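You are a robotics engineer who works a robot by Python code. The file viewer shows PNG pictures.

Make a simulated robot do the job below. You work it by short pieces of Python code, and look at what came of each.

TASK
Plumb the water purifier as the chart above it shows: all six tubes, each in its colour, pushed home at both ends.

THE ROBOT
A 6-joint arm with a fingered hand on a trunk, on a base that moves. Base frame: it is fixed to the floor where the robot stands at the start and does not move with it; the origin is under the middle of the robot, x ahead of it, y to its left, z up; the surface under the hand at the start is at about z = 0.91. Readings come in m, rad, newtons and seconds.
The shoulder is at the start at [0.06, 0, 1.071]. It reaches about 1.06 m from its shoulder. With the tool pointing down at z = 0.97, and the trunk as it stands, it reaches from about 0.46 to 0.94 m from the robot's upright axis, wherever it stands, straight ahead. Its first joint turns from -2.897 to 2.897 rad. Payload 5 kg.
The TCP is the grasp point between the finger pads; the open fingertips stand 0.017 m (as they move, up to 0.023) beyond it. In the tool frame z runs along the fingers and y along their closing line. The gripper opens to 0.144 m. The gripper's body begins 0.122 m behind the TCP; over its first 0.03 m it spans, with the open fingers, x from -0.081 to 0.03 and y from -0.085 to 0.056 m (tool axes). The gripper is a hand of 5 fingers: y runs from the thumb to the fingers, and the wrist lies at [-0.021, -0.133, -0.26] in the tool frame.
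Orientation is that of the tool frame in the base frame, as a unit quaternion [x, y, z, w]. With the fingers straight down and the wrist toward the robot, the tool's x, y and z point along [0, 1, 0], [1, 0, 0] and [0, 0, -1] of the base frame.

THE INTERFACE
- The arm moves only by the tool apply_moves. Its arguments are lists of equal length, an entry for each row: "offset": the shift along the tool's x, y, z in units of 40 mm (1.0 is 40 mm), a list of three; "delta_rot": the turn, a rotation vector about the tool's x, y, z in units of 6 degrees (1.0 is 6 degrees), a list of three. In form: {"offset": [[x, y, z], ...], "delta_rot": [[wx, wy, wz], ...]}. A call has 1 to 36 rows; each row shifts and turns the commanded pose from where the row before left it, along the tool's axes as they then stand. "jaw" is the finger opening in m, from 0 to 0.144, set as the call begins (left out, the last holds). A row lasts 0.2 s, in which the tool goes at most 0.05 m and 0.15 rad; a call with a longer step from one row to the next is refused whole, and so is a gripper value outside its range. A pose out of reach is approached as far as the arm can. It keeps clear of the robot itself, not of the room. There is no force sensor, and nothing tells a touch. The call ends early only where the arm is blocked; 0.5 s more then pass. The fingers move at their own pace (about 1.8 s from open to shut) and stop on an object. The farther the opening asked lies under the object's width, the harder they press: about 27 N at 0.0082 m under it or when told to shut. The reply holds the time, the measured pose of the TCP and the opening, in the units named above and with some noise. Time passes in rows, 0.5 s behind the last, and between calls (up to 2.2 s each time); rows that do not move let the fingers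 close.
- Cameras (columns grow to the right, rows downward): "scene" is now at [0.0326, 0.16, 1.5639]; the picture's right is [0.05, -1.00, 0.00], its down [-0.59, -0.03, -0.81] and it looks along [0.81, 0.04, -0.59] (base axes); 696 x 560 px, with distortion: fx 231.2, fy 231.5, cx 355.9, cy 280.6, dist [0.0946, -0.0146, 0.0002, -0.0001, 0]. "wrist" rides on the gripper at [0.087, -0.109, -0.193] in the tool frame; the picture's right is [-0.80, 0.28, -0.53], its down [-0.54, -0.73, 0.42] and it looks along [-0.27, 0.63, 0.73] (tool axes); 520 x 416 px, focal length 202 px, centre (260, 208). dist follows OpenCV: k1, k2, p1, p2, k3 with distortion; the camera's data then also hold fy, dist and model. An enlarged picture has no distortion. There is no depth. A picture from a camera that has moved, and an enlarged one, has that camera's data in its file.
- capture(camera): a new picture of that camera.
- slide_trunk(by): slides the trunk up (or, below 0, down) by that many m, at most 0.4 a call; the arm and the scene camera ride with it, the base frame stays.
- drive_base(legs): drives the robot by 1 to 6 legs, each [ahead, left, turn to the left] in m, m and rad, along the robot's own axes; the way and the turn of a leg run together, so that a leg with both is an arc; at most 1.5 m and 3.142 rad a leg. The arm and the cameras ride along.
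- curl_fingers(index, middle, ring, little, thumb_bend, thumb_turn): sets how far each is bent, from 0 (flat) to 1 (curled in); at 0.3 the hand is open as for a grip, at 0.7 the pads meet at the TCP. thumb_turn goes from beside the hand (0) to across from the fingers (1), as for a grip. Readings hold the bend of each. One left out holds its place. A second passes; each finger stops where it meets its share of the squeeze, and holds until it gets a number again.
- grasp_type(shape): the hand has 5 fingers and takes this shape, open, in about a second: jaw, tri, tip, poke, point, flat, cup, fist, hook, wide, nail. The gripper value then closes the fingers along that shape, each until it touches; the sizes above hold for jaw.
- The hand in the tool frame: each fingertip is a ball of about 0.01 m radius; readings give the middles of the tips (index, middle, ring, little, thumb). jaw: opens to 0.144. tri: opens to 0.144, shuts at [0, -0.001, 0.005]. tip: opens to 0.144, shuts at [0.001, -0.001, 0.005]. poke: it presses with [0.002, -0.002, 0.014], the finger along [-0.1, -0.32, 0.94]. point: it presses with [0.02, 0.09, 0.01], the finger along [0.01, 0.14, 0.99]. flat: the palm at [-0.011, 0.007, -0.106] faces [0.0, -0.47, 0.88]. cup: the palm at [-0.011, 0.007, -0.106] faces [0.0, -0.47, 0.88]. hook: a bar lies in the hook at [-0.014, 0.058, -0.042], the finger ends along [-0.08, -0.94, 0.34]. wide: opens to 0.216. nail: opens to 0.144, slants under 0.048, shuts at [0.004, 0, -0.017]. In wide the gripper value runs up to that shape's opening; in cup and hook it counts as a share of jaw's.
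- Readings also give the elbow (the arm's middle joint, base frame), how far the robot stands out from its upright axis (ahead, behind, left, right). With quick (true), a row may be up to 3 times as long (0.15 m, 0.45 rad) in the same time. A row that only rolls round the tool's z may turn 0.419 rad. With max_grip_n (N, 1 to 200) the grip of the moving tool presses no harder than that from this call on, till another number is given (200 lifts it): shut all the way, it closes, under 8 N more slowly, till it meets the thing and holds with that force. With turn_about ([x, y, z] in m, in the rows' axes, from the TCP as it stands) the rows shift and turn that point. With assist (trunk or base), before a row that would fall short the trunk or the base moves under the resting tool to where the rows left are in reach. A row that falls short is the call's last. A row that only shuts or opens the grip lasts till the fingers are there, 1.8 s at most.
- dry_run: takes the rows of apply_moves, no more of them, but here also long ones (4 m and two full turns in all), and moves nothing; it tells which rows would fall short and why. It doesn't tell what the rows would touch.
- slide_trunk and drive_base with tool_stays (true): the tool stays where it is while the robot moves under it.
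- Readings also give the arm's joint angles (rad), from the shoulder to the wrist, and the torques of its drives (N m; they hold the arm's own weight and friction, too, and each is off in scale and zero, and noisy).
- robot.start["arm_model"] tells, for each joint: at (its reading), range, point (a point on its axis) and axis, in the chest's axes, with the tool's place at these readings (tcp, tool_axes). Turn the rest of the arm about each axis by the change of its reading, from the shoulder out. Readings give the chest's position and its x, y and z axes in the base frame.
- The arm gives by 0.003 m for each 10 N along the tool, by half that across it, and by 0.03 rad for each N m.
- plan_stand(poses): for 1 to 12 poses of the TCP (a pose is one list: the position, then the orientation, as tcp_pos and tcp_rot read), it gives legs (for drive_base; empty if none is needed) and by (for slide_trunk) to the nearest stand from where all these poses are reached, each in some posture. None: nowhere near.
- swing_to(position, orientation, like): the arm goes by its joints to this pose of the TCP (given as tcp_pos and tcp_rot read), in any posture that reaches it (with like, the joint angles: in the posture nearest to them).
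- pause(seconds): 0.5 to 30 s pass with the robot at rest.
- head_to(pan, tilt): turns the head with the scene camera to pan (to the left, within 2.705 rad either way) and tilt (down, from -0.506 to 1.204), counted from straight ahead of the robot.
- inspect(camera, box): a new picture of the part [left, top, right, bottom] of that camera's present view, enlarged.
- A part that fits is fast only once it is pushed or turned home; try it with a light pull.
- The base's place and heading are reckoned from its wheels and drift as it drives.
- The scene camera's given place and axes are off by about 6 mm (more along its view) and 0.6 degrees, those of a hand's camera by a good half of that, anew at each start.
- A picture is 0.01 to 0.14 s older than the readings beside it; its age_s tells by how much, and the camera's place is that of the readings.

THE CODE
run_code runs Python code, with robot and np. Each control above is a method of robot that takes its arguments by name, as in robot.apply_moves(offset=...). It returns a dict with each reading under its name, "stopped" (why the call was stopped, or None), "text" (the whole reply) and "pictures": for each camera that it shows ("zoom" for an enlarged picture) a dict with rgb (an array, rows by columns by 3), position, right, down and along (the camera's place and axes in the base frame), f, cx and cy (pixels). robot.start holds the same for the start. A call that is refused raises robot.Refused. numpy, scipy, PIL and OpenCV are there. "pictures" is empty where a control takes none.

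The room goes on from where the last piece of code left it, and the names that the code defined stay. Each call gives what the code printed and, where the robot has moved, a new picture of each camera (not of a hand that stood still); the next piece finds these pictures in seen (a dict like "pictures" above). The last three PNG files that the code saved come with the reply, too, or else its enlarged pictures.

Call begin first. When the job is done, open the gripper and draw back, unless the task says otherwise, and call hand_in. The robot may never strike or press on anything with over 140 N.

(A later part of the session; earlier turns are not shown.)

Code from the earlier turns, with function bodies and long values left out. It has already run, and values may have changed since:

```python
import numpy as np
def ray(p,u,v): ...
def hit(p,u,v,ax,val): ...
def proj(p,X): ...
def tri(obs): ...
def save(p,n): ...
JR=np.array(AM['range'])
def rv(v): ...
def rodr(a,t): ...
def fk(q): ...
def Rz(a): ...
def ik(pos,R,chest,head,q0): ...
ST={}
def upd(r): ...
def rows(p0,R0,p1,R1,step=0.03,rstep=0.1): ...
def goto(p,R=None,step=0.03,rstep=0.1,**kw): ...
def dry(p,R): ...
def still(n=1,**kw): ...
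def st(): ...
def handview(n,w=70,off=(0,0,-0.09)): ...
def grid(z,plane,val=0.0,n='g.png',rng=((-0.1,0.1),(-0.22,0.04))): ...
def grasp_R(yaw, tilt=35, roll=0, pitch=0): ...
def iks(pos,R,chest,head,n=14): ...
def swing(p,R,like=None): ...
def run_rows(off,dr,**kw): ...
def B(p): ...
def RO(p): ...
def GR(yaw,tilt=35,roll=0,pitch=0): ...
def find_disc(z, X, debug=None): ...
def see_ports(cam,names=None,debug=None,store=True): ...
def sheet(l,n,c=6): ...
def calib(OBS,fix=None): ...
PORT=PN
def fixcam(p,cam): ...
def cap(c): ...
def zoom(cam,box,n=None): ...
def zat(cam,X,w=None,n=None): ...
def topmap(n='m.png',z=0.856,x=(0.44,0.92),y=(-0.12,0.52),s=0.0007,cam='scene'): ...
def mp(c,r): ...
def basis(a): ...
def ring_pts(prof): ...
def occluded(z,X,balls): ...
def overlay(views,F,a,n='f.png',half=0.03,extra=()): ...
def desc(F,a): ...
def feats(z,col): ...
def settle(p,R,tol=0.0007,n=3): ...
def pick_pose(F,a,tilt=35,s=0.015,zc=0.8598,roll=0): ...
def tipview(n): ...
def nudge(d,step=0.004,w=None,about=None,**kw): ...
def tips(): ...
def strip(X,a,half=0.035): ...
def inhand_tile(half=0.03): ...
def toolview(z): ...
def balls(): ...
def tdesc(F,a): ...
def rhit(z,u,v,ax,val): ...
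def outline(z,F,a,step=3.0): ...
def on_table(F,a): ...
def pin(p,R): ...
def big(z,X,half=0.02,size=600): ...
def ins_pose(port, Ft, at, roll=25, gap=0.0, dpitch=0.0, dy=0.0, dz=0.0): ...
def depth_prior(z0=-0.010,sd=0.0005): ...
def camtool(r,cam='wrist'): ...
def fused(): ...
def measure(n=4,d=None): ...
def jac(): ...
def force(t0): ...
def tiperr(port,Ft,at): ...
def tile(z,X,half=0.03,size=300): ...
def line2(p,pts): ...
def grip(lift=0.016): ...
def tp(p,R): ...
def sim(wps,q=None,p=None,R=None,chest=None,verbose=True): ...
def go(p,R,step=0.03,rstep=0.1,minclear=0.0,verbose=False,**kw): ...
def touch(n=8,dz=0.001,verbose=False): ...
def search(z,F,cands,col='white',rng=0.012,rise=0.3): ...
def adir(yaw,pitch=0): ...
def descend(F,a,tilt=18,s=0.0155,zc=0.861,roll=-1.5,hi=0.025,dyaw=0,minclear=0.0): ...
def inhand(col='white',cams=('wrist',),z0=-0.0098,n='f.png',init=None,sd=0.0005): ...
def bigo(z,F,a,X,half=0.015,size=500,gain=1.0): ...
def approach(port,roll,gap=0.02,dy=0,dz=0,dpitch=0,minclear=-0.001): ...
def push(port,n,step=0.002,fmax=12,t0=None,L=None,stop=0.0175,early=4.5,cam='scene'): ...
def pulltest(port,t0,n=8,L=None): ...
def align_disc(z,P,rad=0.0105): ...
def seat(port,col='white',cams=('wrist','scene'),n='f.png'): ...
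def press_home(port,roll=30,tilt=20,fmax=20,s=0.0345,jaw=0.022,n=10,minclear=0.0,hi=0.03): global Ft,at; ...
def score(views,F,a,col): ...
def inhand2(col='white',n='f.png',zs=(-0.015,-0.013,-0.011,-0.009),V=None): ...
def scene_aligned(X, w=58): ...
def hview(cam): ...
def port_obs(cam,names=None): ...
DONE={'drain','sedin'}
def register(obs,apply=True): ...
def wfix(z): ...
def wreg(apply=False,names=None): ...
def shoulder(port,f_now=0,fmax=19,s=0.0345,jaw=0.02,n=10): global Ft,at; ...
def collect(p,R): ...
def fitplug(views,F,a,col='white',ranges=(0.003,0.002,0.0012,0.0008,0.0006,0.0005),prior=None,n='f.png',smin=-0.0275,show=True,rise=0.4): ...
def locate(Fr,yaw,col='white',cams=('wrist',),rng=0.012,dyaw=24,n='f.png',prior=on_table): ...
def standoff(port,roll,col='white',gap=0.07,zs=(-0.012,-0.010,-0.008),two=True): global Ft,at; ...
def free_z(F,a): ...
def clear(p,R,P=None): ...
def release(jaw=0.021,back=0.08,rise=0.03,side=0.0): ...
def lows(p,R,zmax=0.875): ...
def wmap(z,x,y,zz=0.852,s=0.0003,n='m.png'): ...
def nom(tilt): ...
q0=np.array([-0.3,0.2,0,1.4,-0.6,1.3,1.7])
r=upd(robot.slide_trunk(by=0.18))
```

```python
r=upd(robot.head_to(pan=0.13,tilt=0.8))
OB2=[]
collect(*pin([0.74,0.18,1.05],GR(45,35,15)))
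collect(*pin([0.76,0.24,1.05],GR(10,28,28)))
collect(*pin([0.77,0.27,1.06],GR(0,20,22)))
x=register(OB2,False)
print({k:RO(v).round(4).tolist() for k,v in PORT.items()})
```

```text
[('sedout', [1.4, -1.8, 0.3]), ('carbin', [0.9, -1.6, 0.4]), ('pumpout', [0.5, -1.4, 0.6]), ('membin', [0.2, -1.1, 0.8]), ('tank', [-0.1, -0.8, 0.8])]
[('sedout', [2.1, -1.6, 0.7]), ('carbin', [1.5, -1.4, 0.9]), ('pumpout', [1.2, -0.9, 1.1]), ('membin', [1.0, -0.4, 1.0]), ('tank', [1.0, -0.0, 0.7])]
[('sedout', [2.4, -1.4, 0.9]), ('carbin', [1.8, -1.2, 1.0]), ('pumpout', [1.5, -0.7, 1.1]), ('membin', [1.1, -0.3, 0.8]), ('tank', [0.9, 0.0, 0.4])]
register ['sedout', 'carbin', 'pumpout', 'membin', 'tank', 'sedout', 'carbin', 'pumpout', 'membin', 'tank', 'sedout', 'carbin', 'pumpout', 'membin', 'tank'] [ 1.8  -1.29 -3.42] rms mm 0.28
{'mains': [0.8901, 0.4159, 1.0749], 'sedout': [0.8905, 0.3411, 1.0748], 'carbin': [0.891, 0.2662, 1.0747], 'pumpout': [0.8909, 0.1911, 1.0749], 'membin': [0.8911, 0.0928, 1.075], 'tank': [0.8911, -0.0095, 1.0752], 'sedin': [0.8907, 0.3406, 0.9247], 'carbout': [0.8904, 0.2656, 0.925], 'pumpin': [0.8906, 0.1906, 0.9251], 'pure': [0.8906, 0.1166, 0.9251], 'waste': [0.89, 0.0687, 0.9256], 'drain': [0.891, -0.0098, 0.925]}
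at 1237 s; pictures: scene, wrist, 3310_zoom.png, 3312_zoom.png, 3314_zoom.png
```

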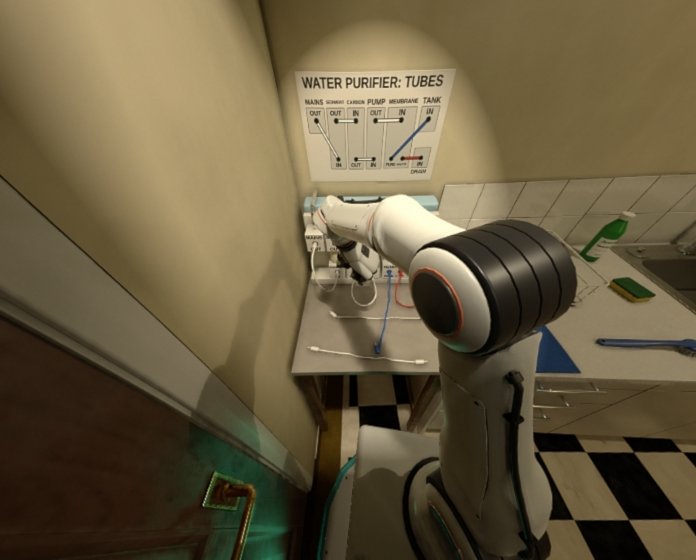

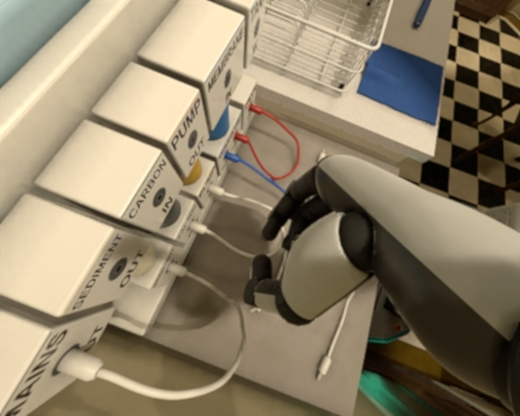

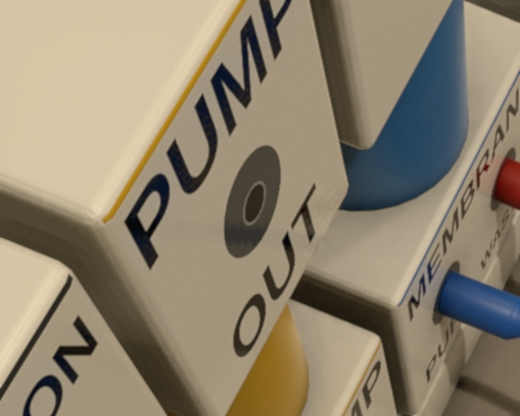

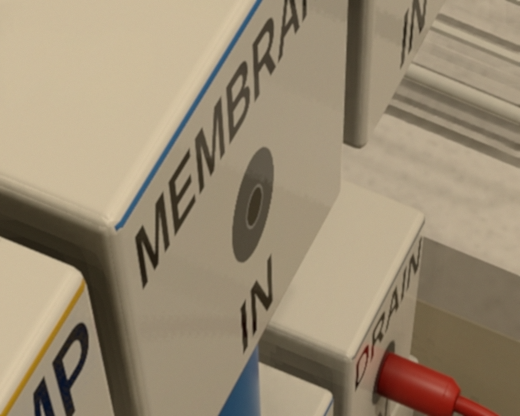

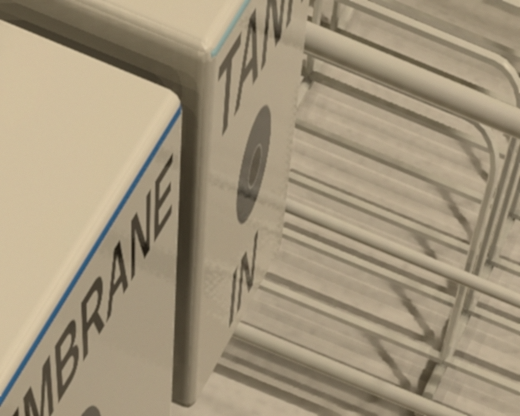

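```python
register(OB2,True)
go(*pin([0.64,0.28,1.17],GR(60,25,5)),verbose=True)
upd(robot.slide_trunk(by=-0.17));upd(robot.head_to(pan=0.13,tilt=0.65));st()
R=GR(84,18,-1.5)
ok,q=sim([pin([0.59,0.36,0.94],GR(80,18,0)),pin([0.576,0.385,0.90],R),pin([0.574,0.403,0.862],R)])
if ok:
    still(1,jaw=0.025)
    go(*pin([0.59,0.36,0.94],GR(80,18,0)));go(*pin([0.576,0.385,0.90],R))
    F,a=locate([0.574,0.418],84,'white')
```

```text
register ['sedout', 'carbin', 'pumpout', 'membin', 'tank', 'sedout', 'carbin', 'pumpout', 'membin', 'tank', 'sedout', 'carbin', 'pumpout', 'membin', 'tank'] [ 1.8  -1.29 -3.42] rms mm 0.28
q [-0.57 -0.31  0.    2.18 -0.6   0.77  1.16] err 0.000 dq 0.13 min|q6| 0.77 margin 0.39 [(0.118, 'wall', 'j6'), (0.119, 'blocks', 'iDIP')]
p [0.5932 0.3709 0.9842] quat [0.812, 0.54, 0.158, -0.157] open 0.0188 q [-0.565 -0.312  0.     2.192 -0.599  0.752  1.164] chest [0.1006 0.1136 0.9598] hd 0.001
q [-0.77 -0.26  0.    2.29 -0.72  0.59  1.17] err 0.000 dq 0.05 min|q6| 0.59 margin 0.27 [(0.059, 'wall', 'cam'), (0.081, 'table', 'itip')]
q [-0.84 -0.2   0.    2.36 -0.89  0.47  1.41] err 0.000 dq 0.13 min|q6| 0.47 margin 0.21 [(0.04, 'table', 'tIP'), (0.041, 'wall', 'cam')]
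q [-0.88 -0.11  0.    2.38 -1.12  0.42  1.72] err 0.000 dq 0.16 min|q6| 0.42 margin 0.19 [(0.002, 'table', 'tIP'), (0.023, 'wall', 'cam')]
F [0.5745 0.4194 0.8565] yaw 76.7 pitch -0.2 score 2.36
at 1249 s; pictures: scene, wrist, f.png
```

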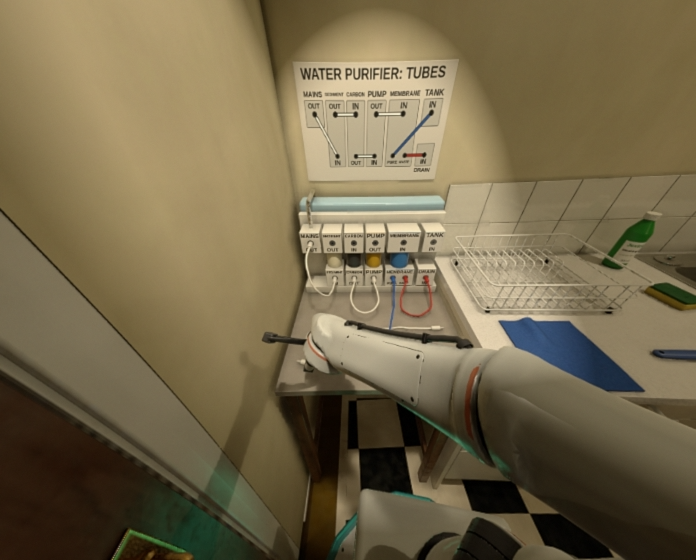

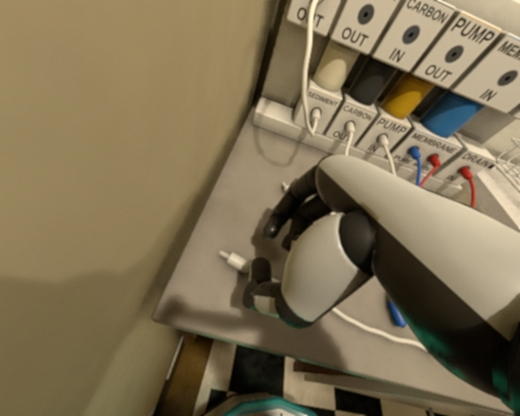

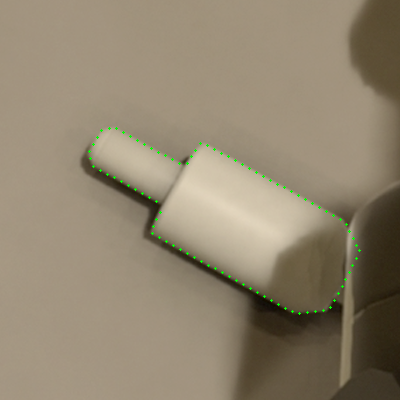

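```python
print(clear(*pin([0.571,0.404,0.862],GR(80,20,-1.5)))[:3])
pg,R=descend(F,a,tilt=20,dyaw=3)
ok=grip();print(ok)
if ok:
    r=still(3,jaw=0.0,max_grip_n=20);print(r['opening'],*tips())
    Ft,at=inhand('white')
```

```text
[(0.001, 'table', 'tIP'), (0.021, 'wall', 'cam'), (0.234, 'sedin', 'iMCP')]
q [-0.91 -0.16  0.    2.37 -1.09  0.5   1.72] err 0.000 dq 0.33 min|q6| 0.50 margin 0.20 [(0.02, 'wall', 'cam'), (0.025, 'table', 'tIP')]
q [-0.91 -0.12  0.    2.39 -1.2   0.47  1.86] err 0.000 dq 0.12 min|q6| 0.47 margin 0.18 [(0.004, 'table', 'tIP'), (0.02, 'wall', 'cam')]
touch 2 [0.5716 0.4034 0.8619] [ 1.6  1.3 -2.9] 0.0
shut 0.0079 [ 0.004   0.0129 -0.0156] [ 0.0032 -0.0178 -0.0179]
lifted 0.0078 [ 0.005   0.0126 -0.0151] [ 0.0032 -0.0178 -0.0179]
True
0.0062 [ 0.0057  0.0111 -0.0164] [ 0.0039 -0.0165 -0.0186]
tool F [ 0.017  -0.0007 -0.0034] a [0.8928 0.0664 0.4454] tilt 26.5 side 3.8 pivot [ 0.004  -0.0016 -0.0099] open 0.0062 [ 0.0057  0.0111 -0.0164] [ 0.0039 -0.0165 -0.0186]
at 1260 s; pictures: scene, wrist, a.png, f.png
```

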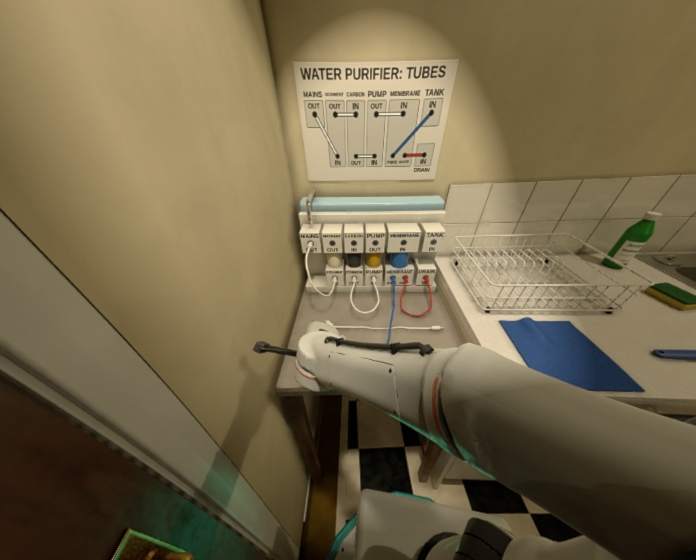

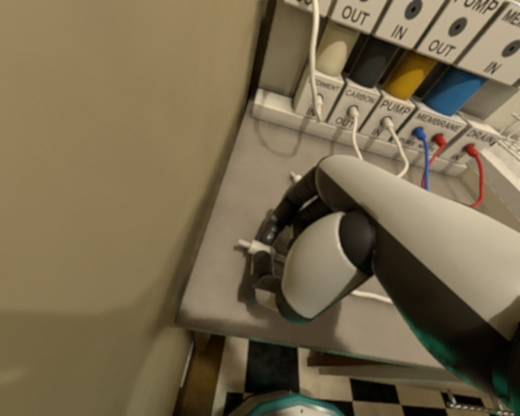

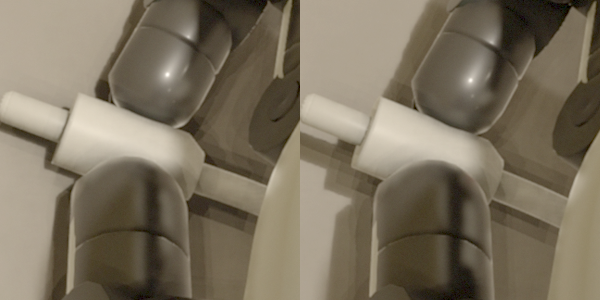

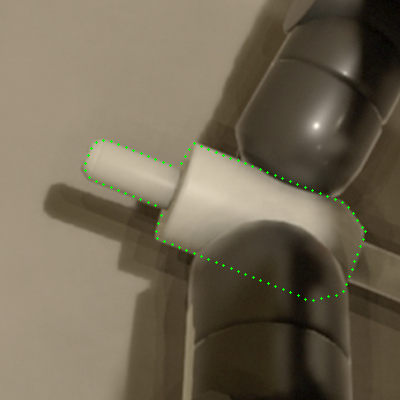

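```python
W=[pin([0.575,0.385,0.95],GR(82,32,0)),pin([0.565,0.32,1.07],GR(85,46,0)),pin([0.555,0.24,1.18],GR(85,55,5)),pin([0.555,0.21,1.25],GR(80,55,10)),pin([0.58,0.25,1.25],GR(45,52,22)),pin([0.60,0.285,1.25],GR(0,48,30))]
ok,_=sim(W)
if ok:
    for w in W: go(*w,step=0.015,rstep=0.06);print(ST['r']['opening'],*tips())
    upd(robot.slide_trunk(by=0.16,tool_stays=True));st()
    upd(robot.head_to(pan=0.13,tilt=0.8))
    Ft,at=inhand('white',init=(Ft,at))
    zat('scene',B([0.65,0.22,0.95]),100,'b.png')
```

```text
q [-0.73 -0.34  0.    2.41 -0.4   0.3   1.12] err 0.000 dq 0.34 min|q6| 0.30 margin 0.15 [(0.042, 'table', 'tIP'), (0.042, 'wall', 'cam')]
q [-0.34 -0.58  0.    2.38  0.63  0.65 -0.11] err 0.000 dq 0.35 min|q6| 0.31 margin 0.15 [(0.098, 'wall', 'tIP'), (0.113, 'table', 'tIP')]
q [ 0.07 -0.59  0.    2.17  0.61  1.26 -0.36] err 0.000 dq 0.12 min|q6| 0.77 margin 0.22 [(0.168, 'wall', 'tIP'), (0.216, 'table', 'lPIP')]
q [ 0.15 -0.55  0.    1.95  0.43  1.46 -0.2 ] err 0.000 dq 0.08 min|q6| 1.33 margin 0.46 [(0.241, 'wall', 'tIP'), (0.284, 'rack', 'lMCP')]
q [-0.45 -0.6   0.    1.91 -0.38  1.2   1.25] err 0.000 dq 0.23 min|q6| 1.16 margin 0.60 [(0.197, 'wall', 'tIP'), (0.3, 'rack', 'lMCP')]
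q [-0.95 -0.29  0.    1.63 -1.23  1.84  2.22] err 0.000 dq 0.20 min|q6| 1.23 margin 0.67 [(0.097, 'wall', 'j6'), (0.302, 'blocks', 'iDIP')]
0.0053 [ 0.0057  0.0111 -0.0164] [ 0.0027 -0.0173 -0.0185]
!! ["out of reach, approached as far as the arm can: row 9 (row 9: the arm would meet the robot's body; short by 0.008 m and 0.017 rad)"]
Traceback (most recent call last):
  File "code136", line 4, in <module>
    for w in W: go(*w,step=0.015,rstep=0.06);print(ST['r']['opening'],*tips())
                ~~^^^^^^^^^^^^^^^^^^^^^^^^^^
  File "code59", line 22, in go
    if ST['bad']: raise RuntimeError('move fell short')
                  ^^^^^^^^^^^^^^^^^^^^^^^^^^^^^^^^^^^^^
RuntimeError: move fell short
at 1265 s; pictures: scene, wrist
```

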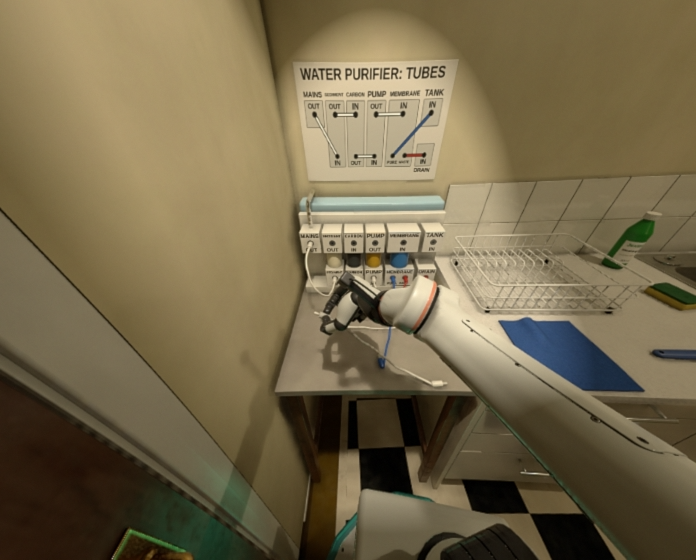

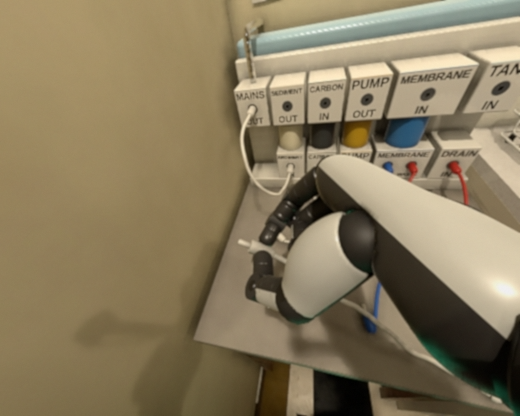

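```python
st()
go(*pin([0.60,0.26,1.09],GR(82,50,3)),step=0.012,rstep=0.06,verbose=True);print(ST['r']['opening'],*tips())
upd(robot.slide_trunk(by=0.165));st()
W=[pin([0.605,0.27,1.255],GR(45,52,22)),pin([0.61,0.285,1.25],GR(0,48,30))]
for w in W: go(*w,step=0.015,rstep=0.06,verbose=True);print(ST['r']['opening'],*tips())
upd(robot.head_to(pan=0.13,tilt=0.8))
Ft,at=inhand('white',init=(Ft,at))
zat('scene',B([0.65,0.22,0.95]),100,'b.png')
```

```text
p [0.5153 0.4175 1.0362] quat [0.642, 0.672, 0.255, -0.268] open 0.0053 q [-0.421 -0.56   0.     2.395  0.538  0.559  0.023] chest [0.1003 0.1135 0.9598] hd 0.001
q [-0.1  -0.5   0.    2.3   0.74  0.87 -0.34] err 0.000 dq 0.16 min|q6| 0.66 margin 0.20 [(0.164, 'wall', 'tIP'), (0.191, 'table', 'lPIP')]
!! ["out of reach, approached as far as the arm can: row 1 (row 1: the arm would meet the robot's body; short by 0.009 m and 0.017 rad)"]
Traceback (most recent call last):
  File "code137", line 2, in <module>
    go(*pin([0.60,0.26,1.09],GR(82,50,3)),step=0.012,rstep=0.06,verbose=True);print(ST['r']['opening'],*tips())
    ~~^^^^^^^^^^^^^^^^^^^^^^^^^^^^^^^^^^^^^^^^^^^^^^^^^^^^^^^^^^^^^^^^^^^^^^^
  File "code59", line 22, in go
    if ST['bad']: raise RuntimeError('move fell short')
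                  ^^^^^^^^^^^^^^^^^^^^^^^^^^^^^^^^^^^^^
RuntimeError: move fell short
at 1266 s; pictures: scene, wrist
```

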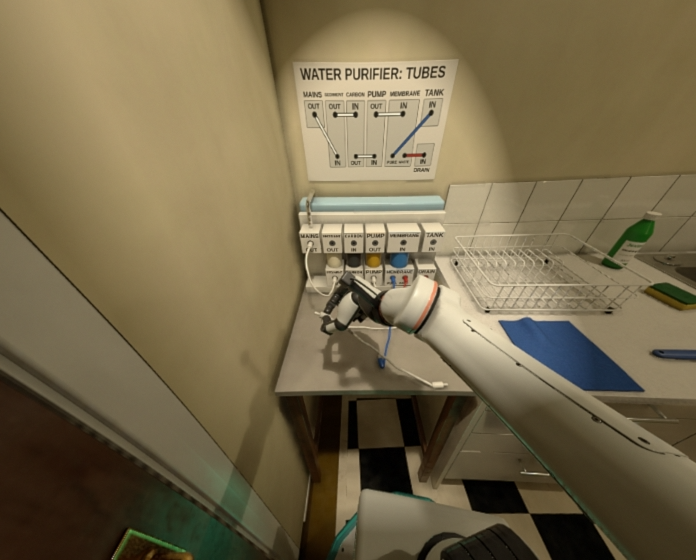

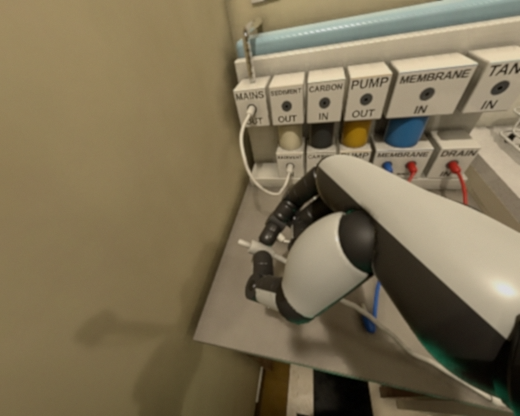

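```python
def dry(wps):
    p,R=ST['p'],ST['R'];O=[];D=[]
    for p1,R1 in wps:
        o,d=rows(p,R,p1,R1,0.03,0.1);O+=list(o);D+=list(d);p,R=p1,R1
    r=robot.dry_run(offset=np.array(O).tolist()[:36],delta_rot=np.array(D).tolist()[:36]);print(len(O),r['text'][:500])
W=[(ST['p']+B([0.06,0,0]),ST['R']),pin([0.64,0.28,1.09],GR(82,50,3))]
sim(W);dry(W)
```

```text
q [-0.36 -0.37  0.    2.26  0.67  0.55 -0.14] err 0.000 dq 0.07 min|q6| 0.55 margin 0.22 [(0.142, 'wall', 'tIP'), (0.182, 'table', 'lPIP')]
q [-0.16 -0.37  0.    2.21  0.77  0.78 -0.3 ] err 0.000 dq 0.07 min|q6| 0.63 margin 0.32 [(0.158, 'wall', 'tIP'), (0.191, 'blocks', 'iPIP')]
6 every row is in reach
fingertips at the last pose, as now bent (base frame): [[0.606, 0.369, 1.09], [0.593, 0.307, 1.12], [0.59, 0.285, 1.108], [0.587, 0.268, 1.101], [0.578, 0.366, 1.091]]
at 1266 s; pictures: scene, wrist
```

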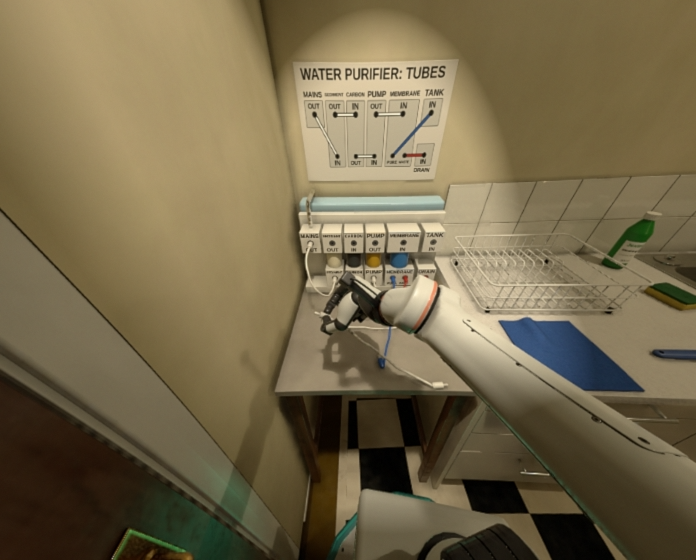

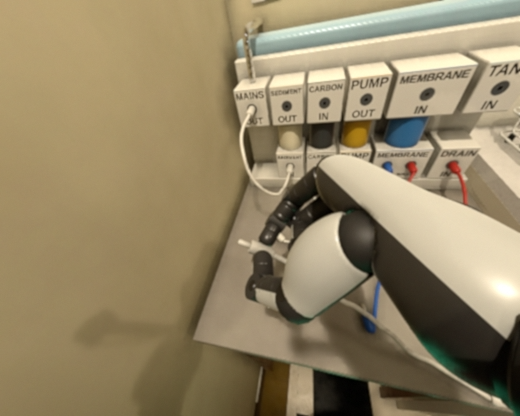

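```python
for w in W: go(*w,step=0.012,rstep=0.06);print(ST['r']['opening'],*tips())
upd(robot.slide_trunk(by=0.17));st()
W=[pin([0.635,0.28,1.258],GR(45,52,22)),pin([0.62,0.285,1.25],GR(0,48,30))]
dry(W)
for w in W: go(*w,step=0.015,rstep=0.06,verbose=True);print(ST['r']['opening'],*tips())
upd(robot.head_to(pan=0.13,tilt=0.8))
Ft,at=inhand('white',init=(Ft,at))
z=zat('scene',B([0.65,0.22,0.95]),100,'b.png')
```

```text
0.0053 [ 0.0057  0.0111 -0.0164] [ 0.0025 -0.0166 -0.0175]
0.0053 [ 0.0057  0.0111 -0.0164] [ 0.0025 -0.0166 -0.0175]
p [0.5941 0.3759 1.2452] quat [0.649, 0.633, 0.282, -0.314] open 0.005 q [-0.159 -0.38   0.     2.211  0.763  0.78  -0.298] chest [0.1007 0.1144 1.129 ] hd 0.001
16 every row is in reach
fingertips at the last pose, as now bent (base frame): [[0.577, 0.361, 1.245], [0.517, 0.348, 1.28], [0.494, 0.353, 1.272], [0.476, 0.356, 1.266], [0.571, 0.383, 1.259]]
q [-0.49 -0.49  0.    2.23 -0.31  0.68  1.51] err 0.000 dq 0.26 min|q6| 0.58 margin 0.30 [(0.167, 'wall', 'tIP'), (0.249, 'blocks', 'iDIP')]
0.0044 [ 0.0043  0.0114 -0.0152] [ 0.004  -0.0166 -0.0182]
q [-0.9  -0.3   0.    2.06 -1.09  1.38  2.64] err 0.000 dq 0.24 min|q6| 0.73 margin 0.33 [(0.097, 'wall', 'j6'), (0.26, 'blocks', 'iDIP')]
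0.0044 [ 0.0043  0.0114 -0.0152] [ 0.004  -0.0166 -0.0182]
tool F [ 0.0171 -0.0005 -0.0027] a [0.88   0.1114 0.4618] tilt 27.7 side 6.4 pivot [ 0.004  -0.0021 -0.0096] open 0.0044 [ 0.0043  0.0114 -0.0152] [ 0.004  -0.0166 -0.0182]
at 1281 s; pictures: scene, wrist, f.png, b.png
```

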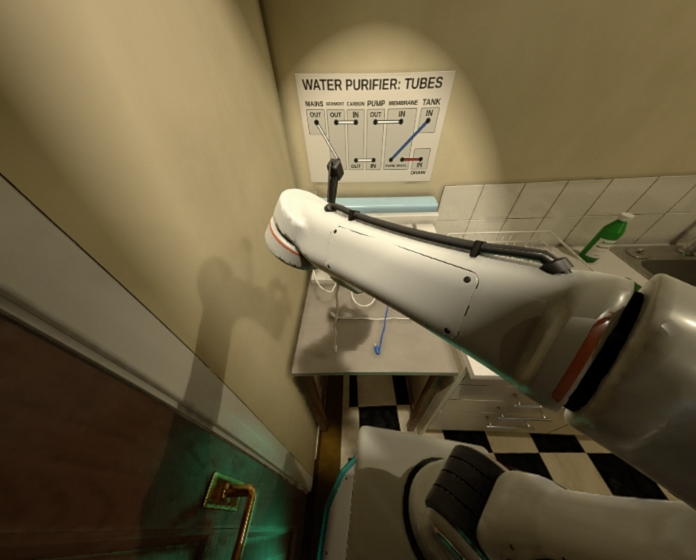

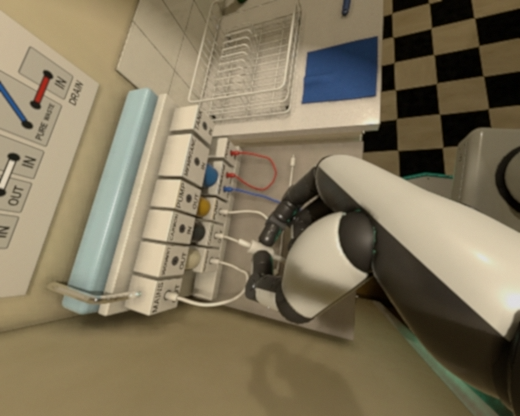

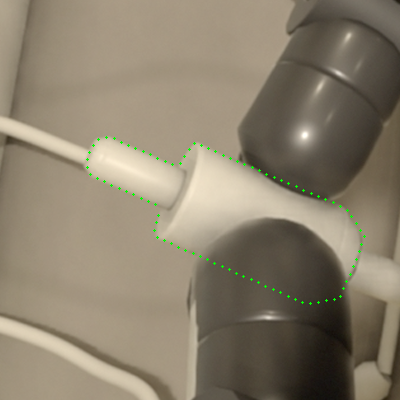

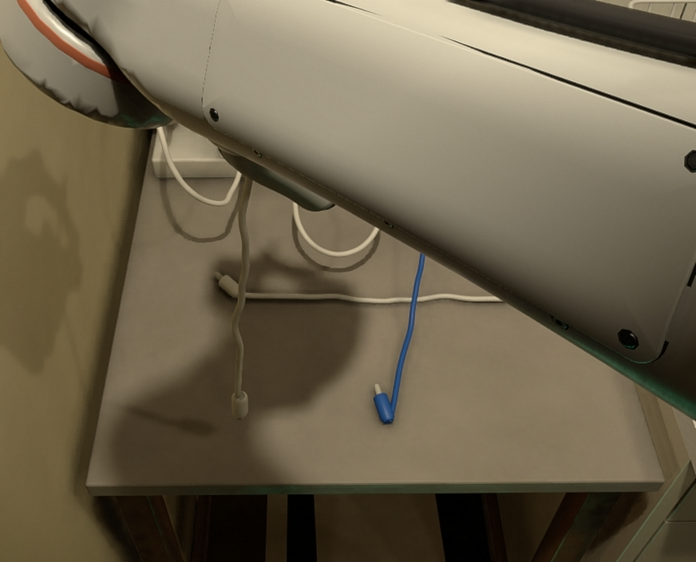

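```python
W=[pin([0.635,0.28,1.225],GR(0,48,30)),pin([0.69,0.275,1.20],GR(0,45,30)),pin([0.745,0.27,1.155],GR(0,38,30))]
for w in W: go(*w,step=0.012,rstep=0.05);print(ST['r']['opening'],*tips())
z=zat('scene',B([0.68,0.25,0.92]),70,'c.png')
go(*pin([0.785,0.266,1.10],GR(0,26,30)),step=0.01,rstep=0.04,verbose=True);measure(2)
Ft,at=inhand2('white',zs=(-0.012,-0.010,-0.008))
z=zat('scene',B([0.72,0.25,0.95]),70,'b.png')
```

```text
0.0044 [ 0.0043  0.0114 -0.0152] [ 0.004  -0.0166 -0.0182]
0.0046 [ 0.0043  0.0114 -0.0152] [ 0.004  -0.0166 -0.0182]
0.0047 [ 0.0043  0.0114 -0.0152] [ 0.004  -0.0166 -0.0182]
q [-0.51  0.24  0.    1.72 -0.65  1.09  2.07] err 0.000 dq 0.12 min|q6| 1.05 margin 0.70 [(0.095, 'blocks', 'itip'), (0.13, 'mains', 'tIP')]
scene shift px [[-0.5, 0.7], [-0.3, 0.9]]
[2.63 1.49] tool F [ 0.0187 -0.0029 -0.0069] a [ 0.9818 -0.0331  0.1871] tilt 10.8 side -1.9 pivot [ 0.004  -0.0024 -0.0097]
[2.62 1.5 ] tool F [ 0.0187 -0.0029 -0.007 ] a [ 0.9816 -0.0323  0.1883] tilt 10.9 side -1.9 pivot [ 0.004  -0.0025 -0.0098]
[2.62 1.5 ] tool F [ 0.0187 -0.0029 -0.007 ] a [ 0.9816 -0.0322  0.1884] tilt 10.9 side -1.8 pivot [ 0.004  -0.0025 -0.0098]
open 0.0047 [ 0.0043  0.0114 -0.0152] [ 0.004  -0.0166 -0.0182]
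at 1294 s; pictures: scene, wrist, c.png, f.png, b.png
```

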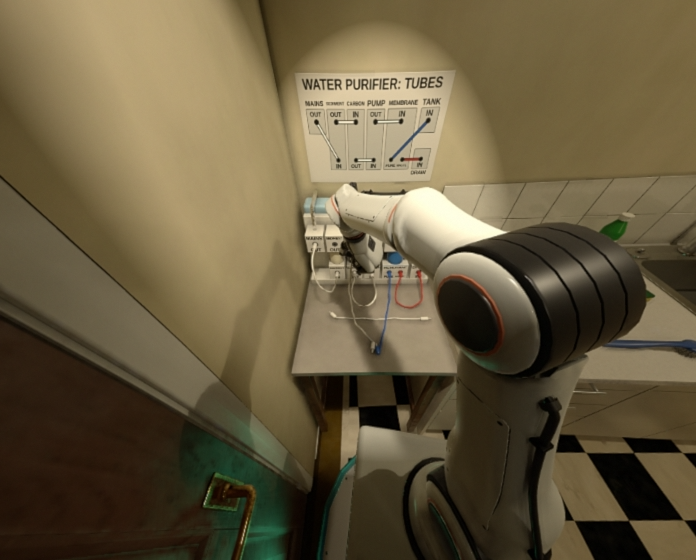

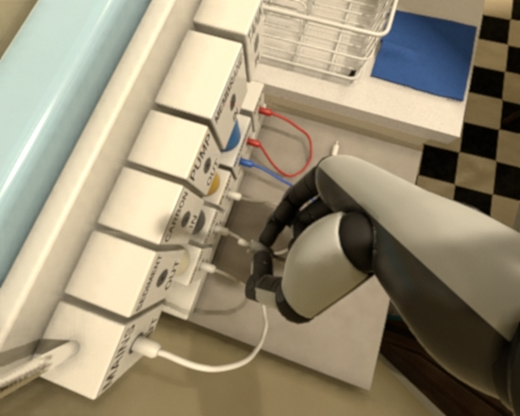

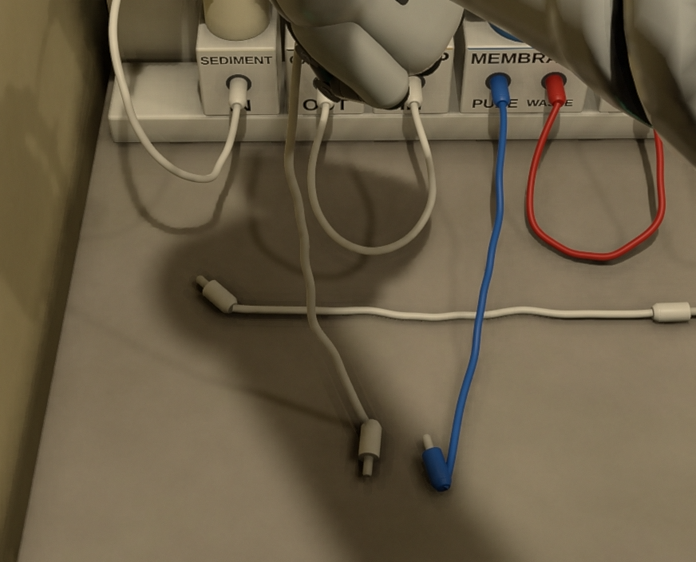

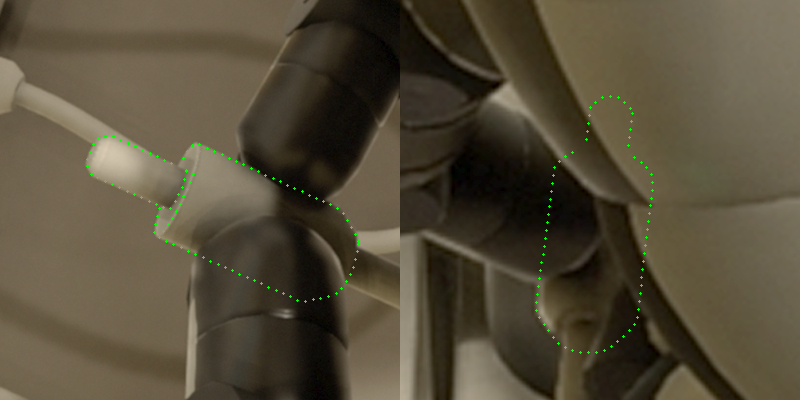

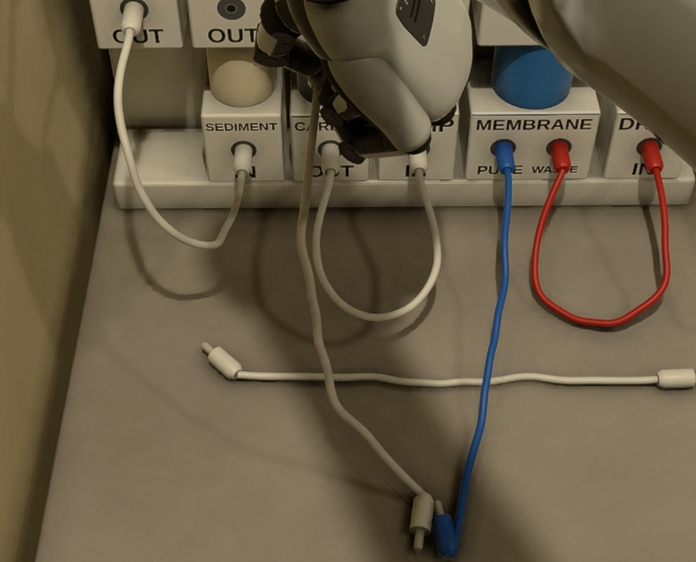

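```python
for roll in (30,38,45): print(roll,clear(*ins_pose('carbin',Ft,at,roll,gap=0.0))[:3])
standoff('carbin',38,'white',gap=0.05)
```

```text
30 [(0.005, 'blocks', 'itip'), (0.08, 'plate', 'itip'), (0.102, 'mains', 'tIP')]
38 [(0.005, 'blocks', 'itip'), (0.08, 'plate', 'itip'), (0.104, 'tank', 'tbase')]
45 [(0.005, 'blocks', 'itip'), (0.08, 'plate', 'itip'), (0.104, 'tank', 'tbase')]
q [-0.36  0.47  0.    1.39 -0.41  1.36  1.56] err 0.000 dq 0.14 min|q6| 1.13 margin 0.91 [(0.055, 'blocks', 'itip'), (0.115, 'mains', 'tIP')]
scene shift px [[-0.3, 0.8], [-0.2, 0.8], [-0.2, 0.8]]
tool F [ 0.0185 -0.0025 -0.0065] a [ 0.9758 -0.0291  0.2168] tilt 12.5 side -1.7 pivot [ 0.004  -0.0021 -0.0097] open 0.0047 [ 0.0043  0.0114 -0.0152] [ 0.004  -0.0166 -0.0182]
[2.47 3.3 ] tool F [ 0.0183 -0.0023 -0.006 ] a [ 0.9759 -0.0156  0.2177] tilt 12.6 side -0.9 pivot [ 0.004  -0.0021 -0.0092]
[2.47 3.3 ] tool F [ 0.0183 -0.0024 -0.006 ] a [ 0.976  -0.0159  0.2171] tilt 12.5 side -0.9 pivot [ 0.004  -0.0021 -0.0092]
[2.46 3.3 ] tool F [ 0.0183 -0.0024 -0.006 ] a [ 0.9758 -0.0154  0.218 ] tilt 12.6 side -0.9 pivot [ 0.004  -0.0021 -0.0092]
open 0.0047 [ 0.0043  0.0114 -0.0152] [ 0.004  -0.0166 -0.0182]
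(array([-0.0369,  0.    , -0.002 ]), array([ 0.1983, -2.089 ])) wrist only (array([-0.0368,  0.    , -0.0014]), array([ 0.7775, -1.5779]))
q [-0.35  0.59  0.    1.21 -0.43  1.39  1.54] err 0.000 dq 0.10 min|q6| 1.38 margin 1.17 [(0.004, 'blocks', 'itip'), (0.079, 'plate', 'itip')]
at 1300 s; pictures: scene, wrist, g.png, f.png, a.png
```

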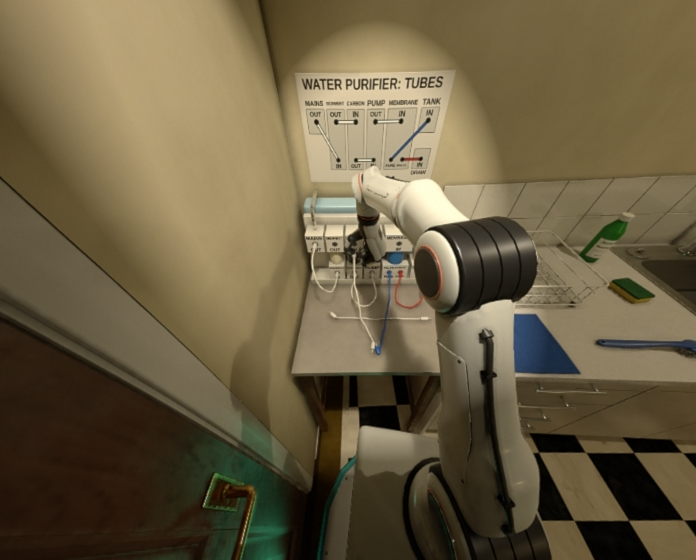

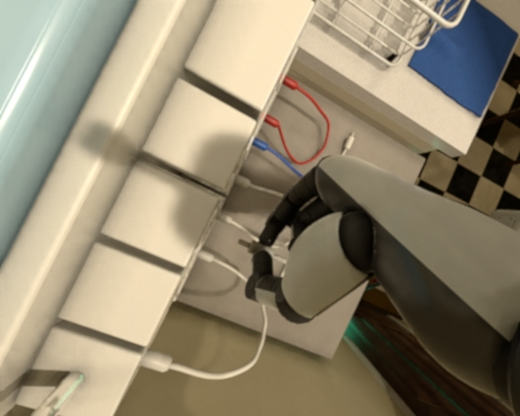

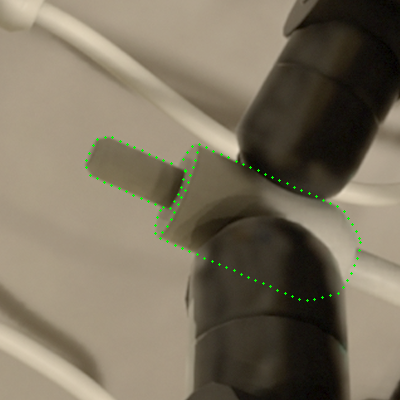

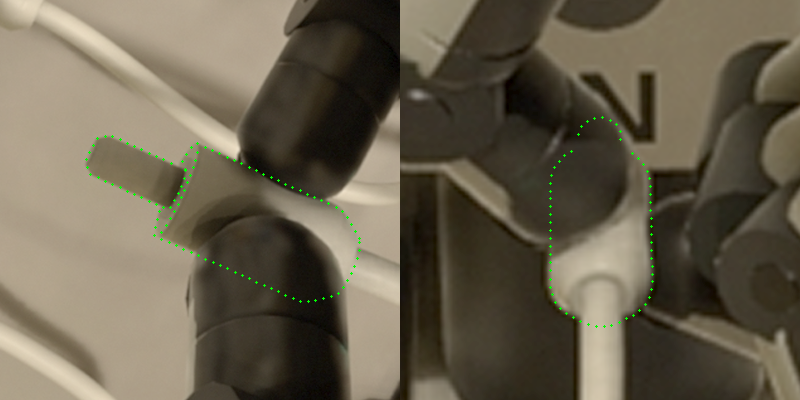

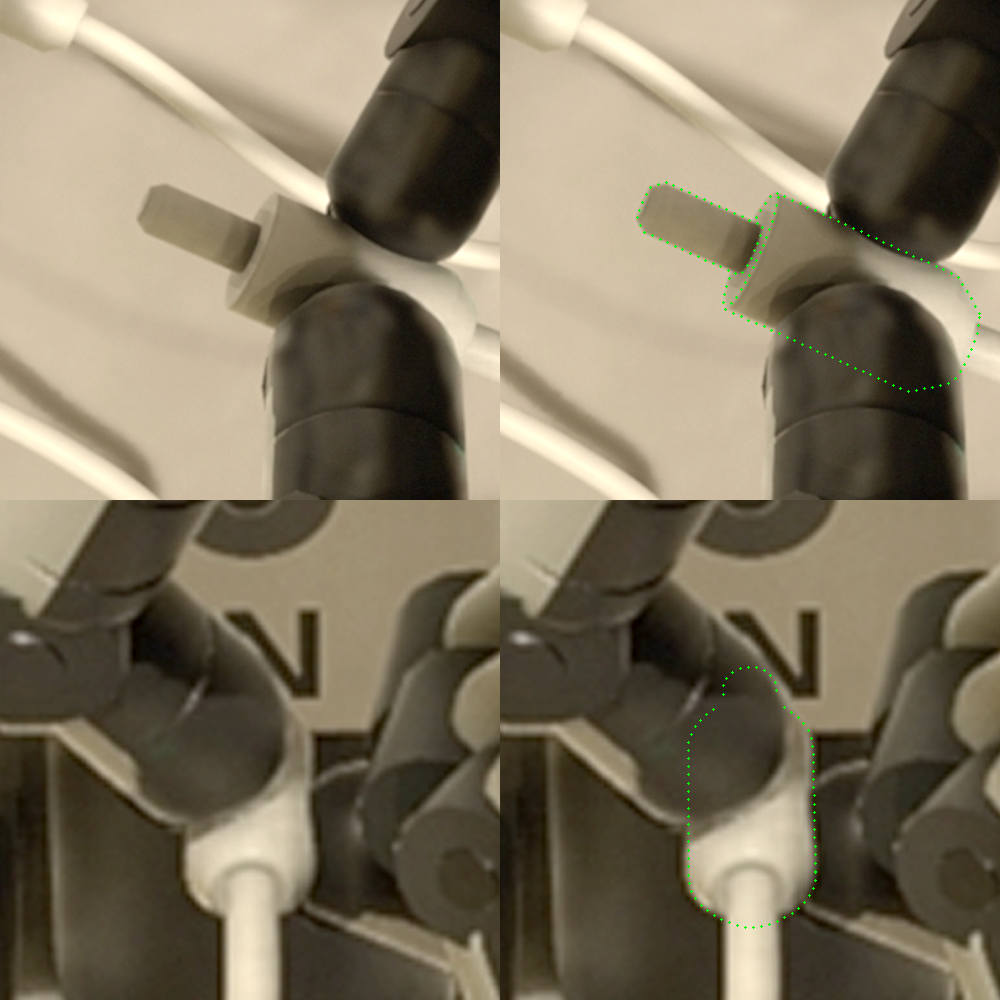

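```python
Ft,at=ST['w1']
t0=approach('carbin',38,dpitch=-1)
L=[];e,f=push('carbin',11,t0=t0,fmax=13,stop=0.0145,L=L);sheet(L,'a.png',5)
```

```text
before [-6.3  0.6  1. ] [-0.1  0.9]
0 tip mm [-1.3 -0.3  0.2] F [-0.   0.   0.7] 0.0047 [ 0.0043  0.0114 -0.0152] [ 0.004  -0.0166 -0.0182]
1 tip mm [ 1.3 -0.3 -1. ] F [-0.3 -0.1  0.8] 0.0047 [ 0.0043  0.0114 -0.0152] [ 0.004  -0.0166 -0.0182]
2 tip mm [ 2.6  0.4 -1.7] F [ 1.5 -0.2  1.2] 0.0047 [ 0.0043  0.0114 -0.0152] [ 0.004  -0.0166 -0.0182]
3 tip mm [ 3.6  0.3 -0.6] F [3.7 0.  2.3] 0.0041 [ 0.0065  0.0108 -0.015 ] [ 0.0039 -0.0161 -0.0187]
4 tip mm [ 6.1  0.6 -0.9] F [ 3.4 -0.1  0.9] 0.0041 [ 0.0065  0.0108 -0.015 ] [ 0.0039 -0.0161 -0.0187]
5 tip mm [ 6.5  0.7 -1. ] F [5.9 0.  0.7] 0.0041 [ 0.0065  0.0108 -0.015 ] [ 0.0039 -0.0161 -0.0187]
6 tip mm [ 7.  -0.2 -0.5] F [ 8.  -1.   0.5] 0.0041 [ 0.0065  0.0108 -0.015 ] [ 0.003  -0.016  -0.0175]
7 tip mm [ 8.8 -1.   0.4] F [ 9.5 -1.2  0.3] 0.0041 [ 0.0065  0.0108 -0.015 ] [ 0.003  -0.0161 -0.018 ]
8 tip mm [11.  -1.2 -0.5] F [10.3  0.3  2.9] 0.0036 [ 0.0065  0.0108 -0.015 ] [ 0.003  -0.0161 -0.018 ]
9 tip mm [13.6  0.5 -0.8] F [ 8.7 -0.2  0.8] 0.0042 [ 0.0065  0.0108 -0.015 ] [ 0.003  -0.0161 -0.018 ]
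10 tip mm [14.7  0.  -0.8] F [ 9.9  0.2 -0.3] 0.0042 [ 0.0065  0.0108 -0.015 ] [ 0.003  -0.0161 -0.018 ]
at 1319 s; pictures: scene, wrist, a.png
```

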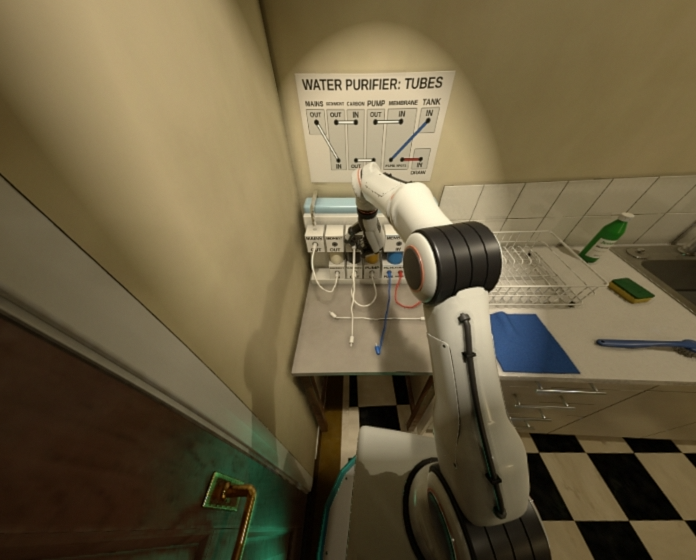

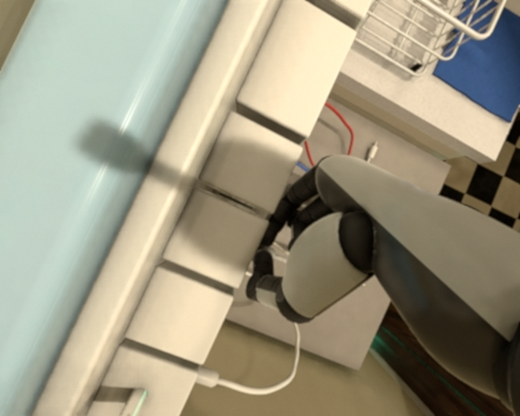

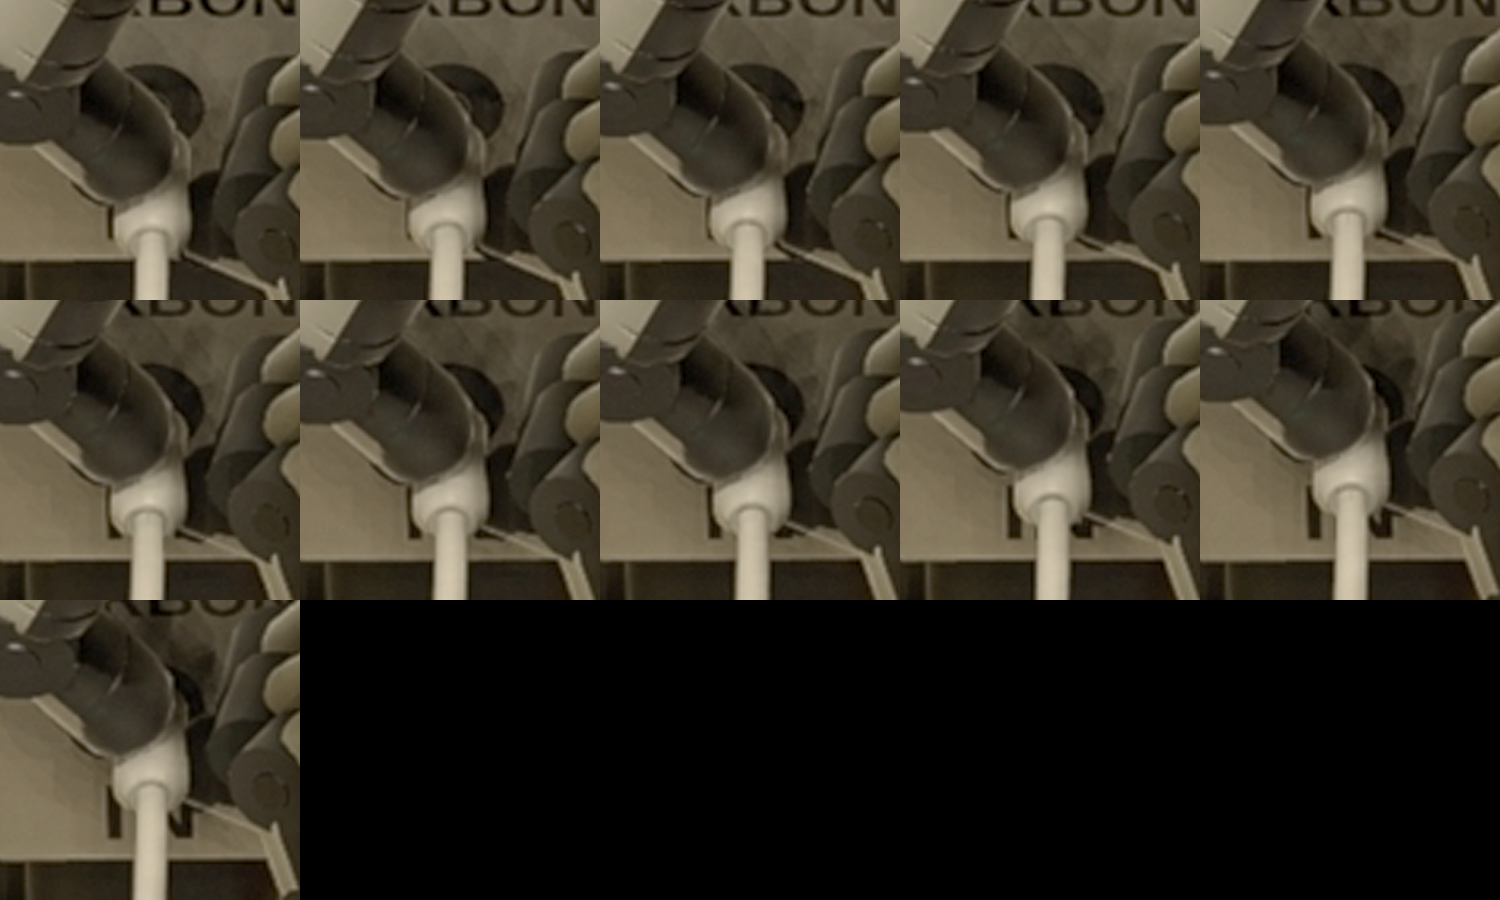

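```python
shoulder('carbin',f[0],jaw=0.019)
release(jaw=0.021,back=0.05,rise=0.03)
go(*pin([0.76,0.17,1.12],GR(30,30,40)),verbose=True);measure(2)
print(seat('carbin','white'))
DONE.add('carbin')
go(*pin([0.70,0.10,1.06],GR(70,35,10)),verbose=True);measure(2)
Vw=wfix(zat('wrist',B([0.74,0.27,0.93]),130,'b.png'));Vs=zat('scene',B([0.72,0.25,0.95]),70,'c.png')
```

```text
open 0.0188 [ 0.004   0.02   -0.0152] [ 0.0039 -0.0208 -0.0171]
shut 0.0 [ 0.0052  0.0079 -0.0146] [ 0.0026 -0.0134 -0.0177] [ 0.3 -0.3  1.5]
0 tip mm [11.7  0.5  0.1] F [ 5.8 -0.   1.4] 0.0 [ 0.0052  0.0079 -0.0146] [ 0.004  -0.0121 -0.0181]
1 tip mm [12.1  0.8  0. ] F [8.4 0.2 1. ] 0.0 [ 0.0052  0.0078 -0.0157] [ 0.004  -0.0121 -0.0181]
2 tip mm [12.4  0.8  0.3] F [10.6  0.3  1.5] 0.0 [ 0.0052  0.0078 -0.0157] [ 0.004  -0.0121 -0.0181]
3 tip mm [12.9  0.5 -0.2] F [14.3  0.8 -0.5] 0.0 [ 0.0052  0.0078 -0.0157] [ 0.004  -0.0121 -0.0181]
4 tip mm [13.   0.4 -0.1] F [15.4  0.7  2. ] 0.0 [ 0.0052  0.0078 -0.0157] [ 0.0024 -0.0117 -0.0183]
5 tip mm [13.4 -0.2  0.6] F [17.   0.5  3.3] 0.0 [ 0.0052  0.0078 -0.0157] [ 0.0024 -0.0117 -0.0183]
6 tip mm [13.6 -0.2  0.5] F [21.6  1.2  0.9] 0.0 [ 0.0047  0.0082 -0.0149] [ 0.0019 -0.0124 -0.018 ]
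unloaded [5.6 0.7 0. ]
released 0.022 [ 0.0039  0.0212 -0.0155] [ 0.0029 -0.022  -0.0176]
q [-0.11  0.11  0.    1.84  0.    0.98  0.94] err 0.000 dq 0.17 min|q6| 0.98 margin 0.72 [(0.096, 'blocks', 'iDIP'), (0.171, 'plate', 'iDIP')]
carbin gap mm {'wrist': np.float64(0.5), 'scene': np.float64(0.9)}
[np.float64(0.5), np.float64(0.9)]
q [ 0.13  0.01  0.    2.21  0.81  0.62 -0.59] err 0.000 dq 0.23 min|q6| 0.61 margin 0.36 [(0.103, 'blocks', 'iPIP'), (0.109, 'rack', 'lMCP')]
at 1349 s; pictures: scene, wrist, f.png, b.png, c.png
```

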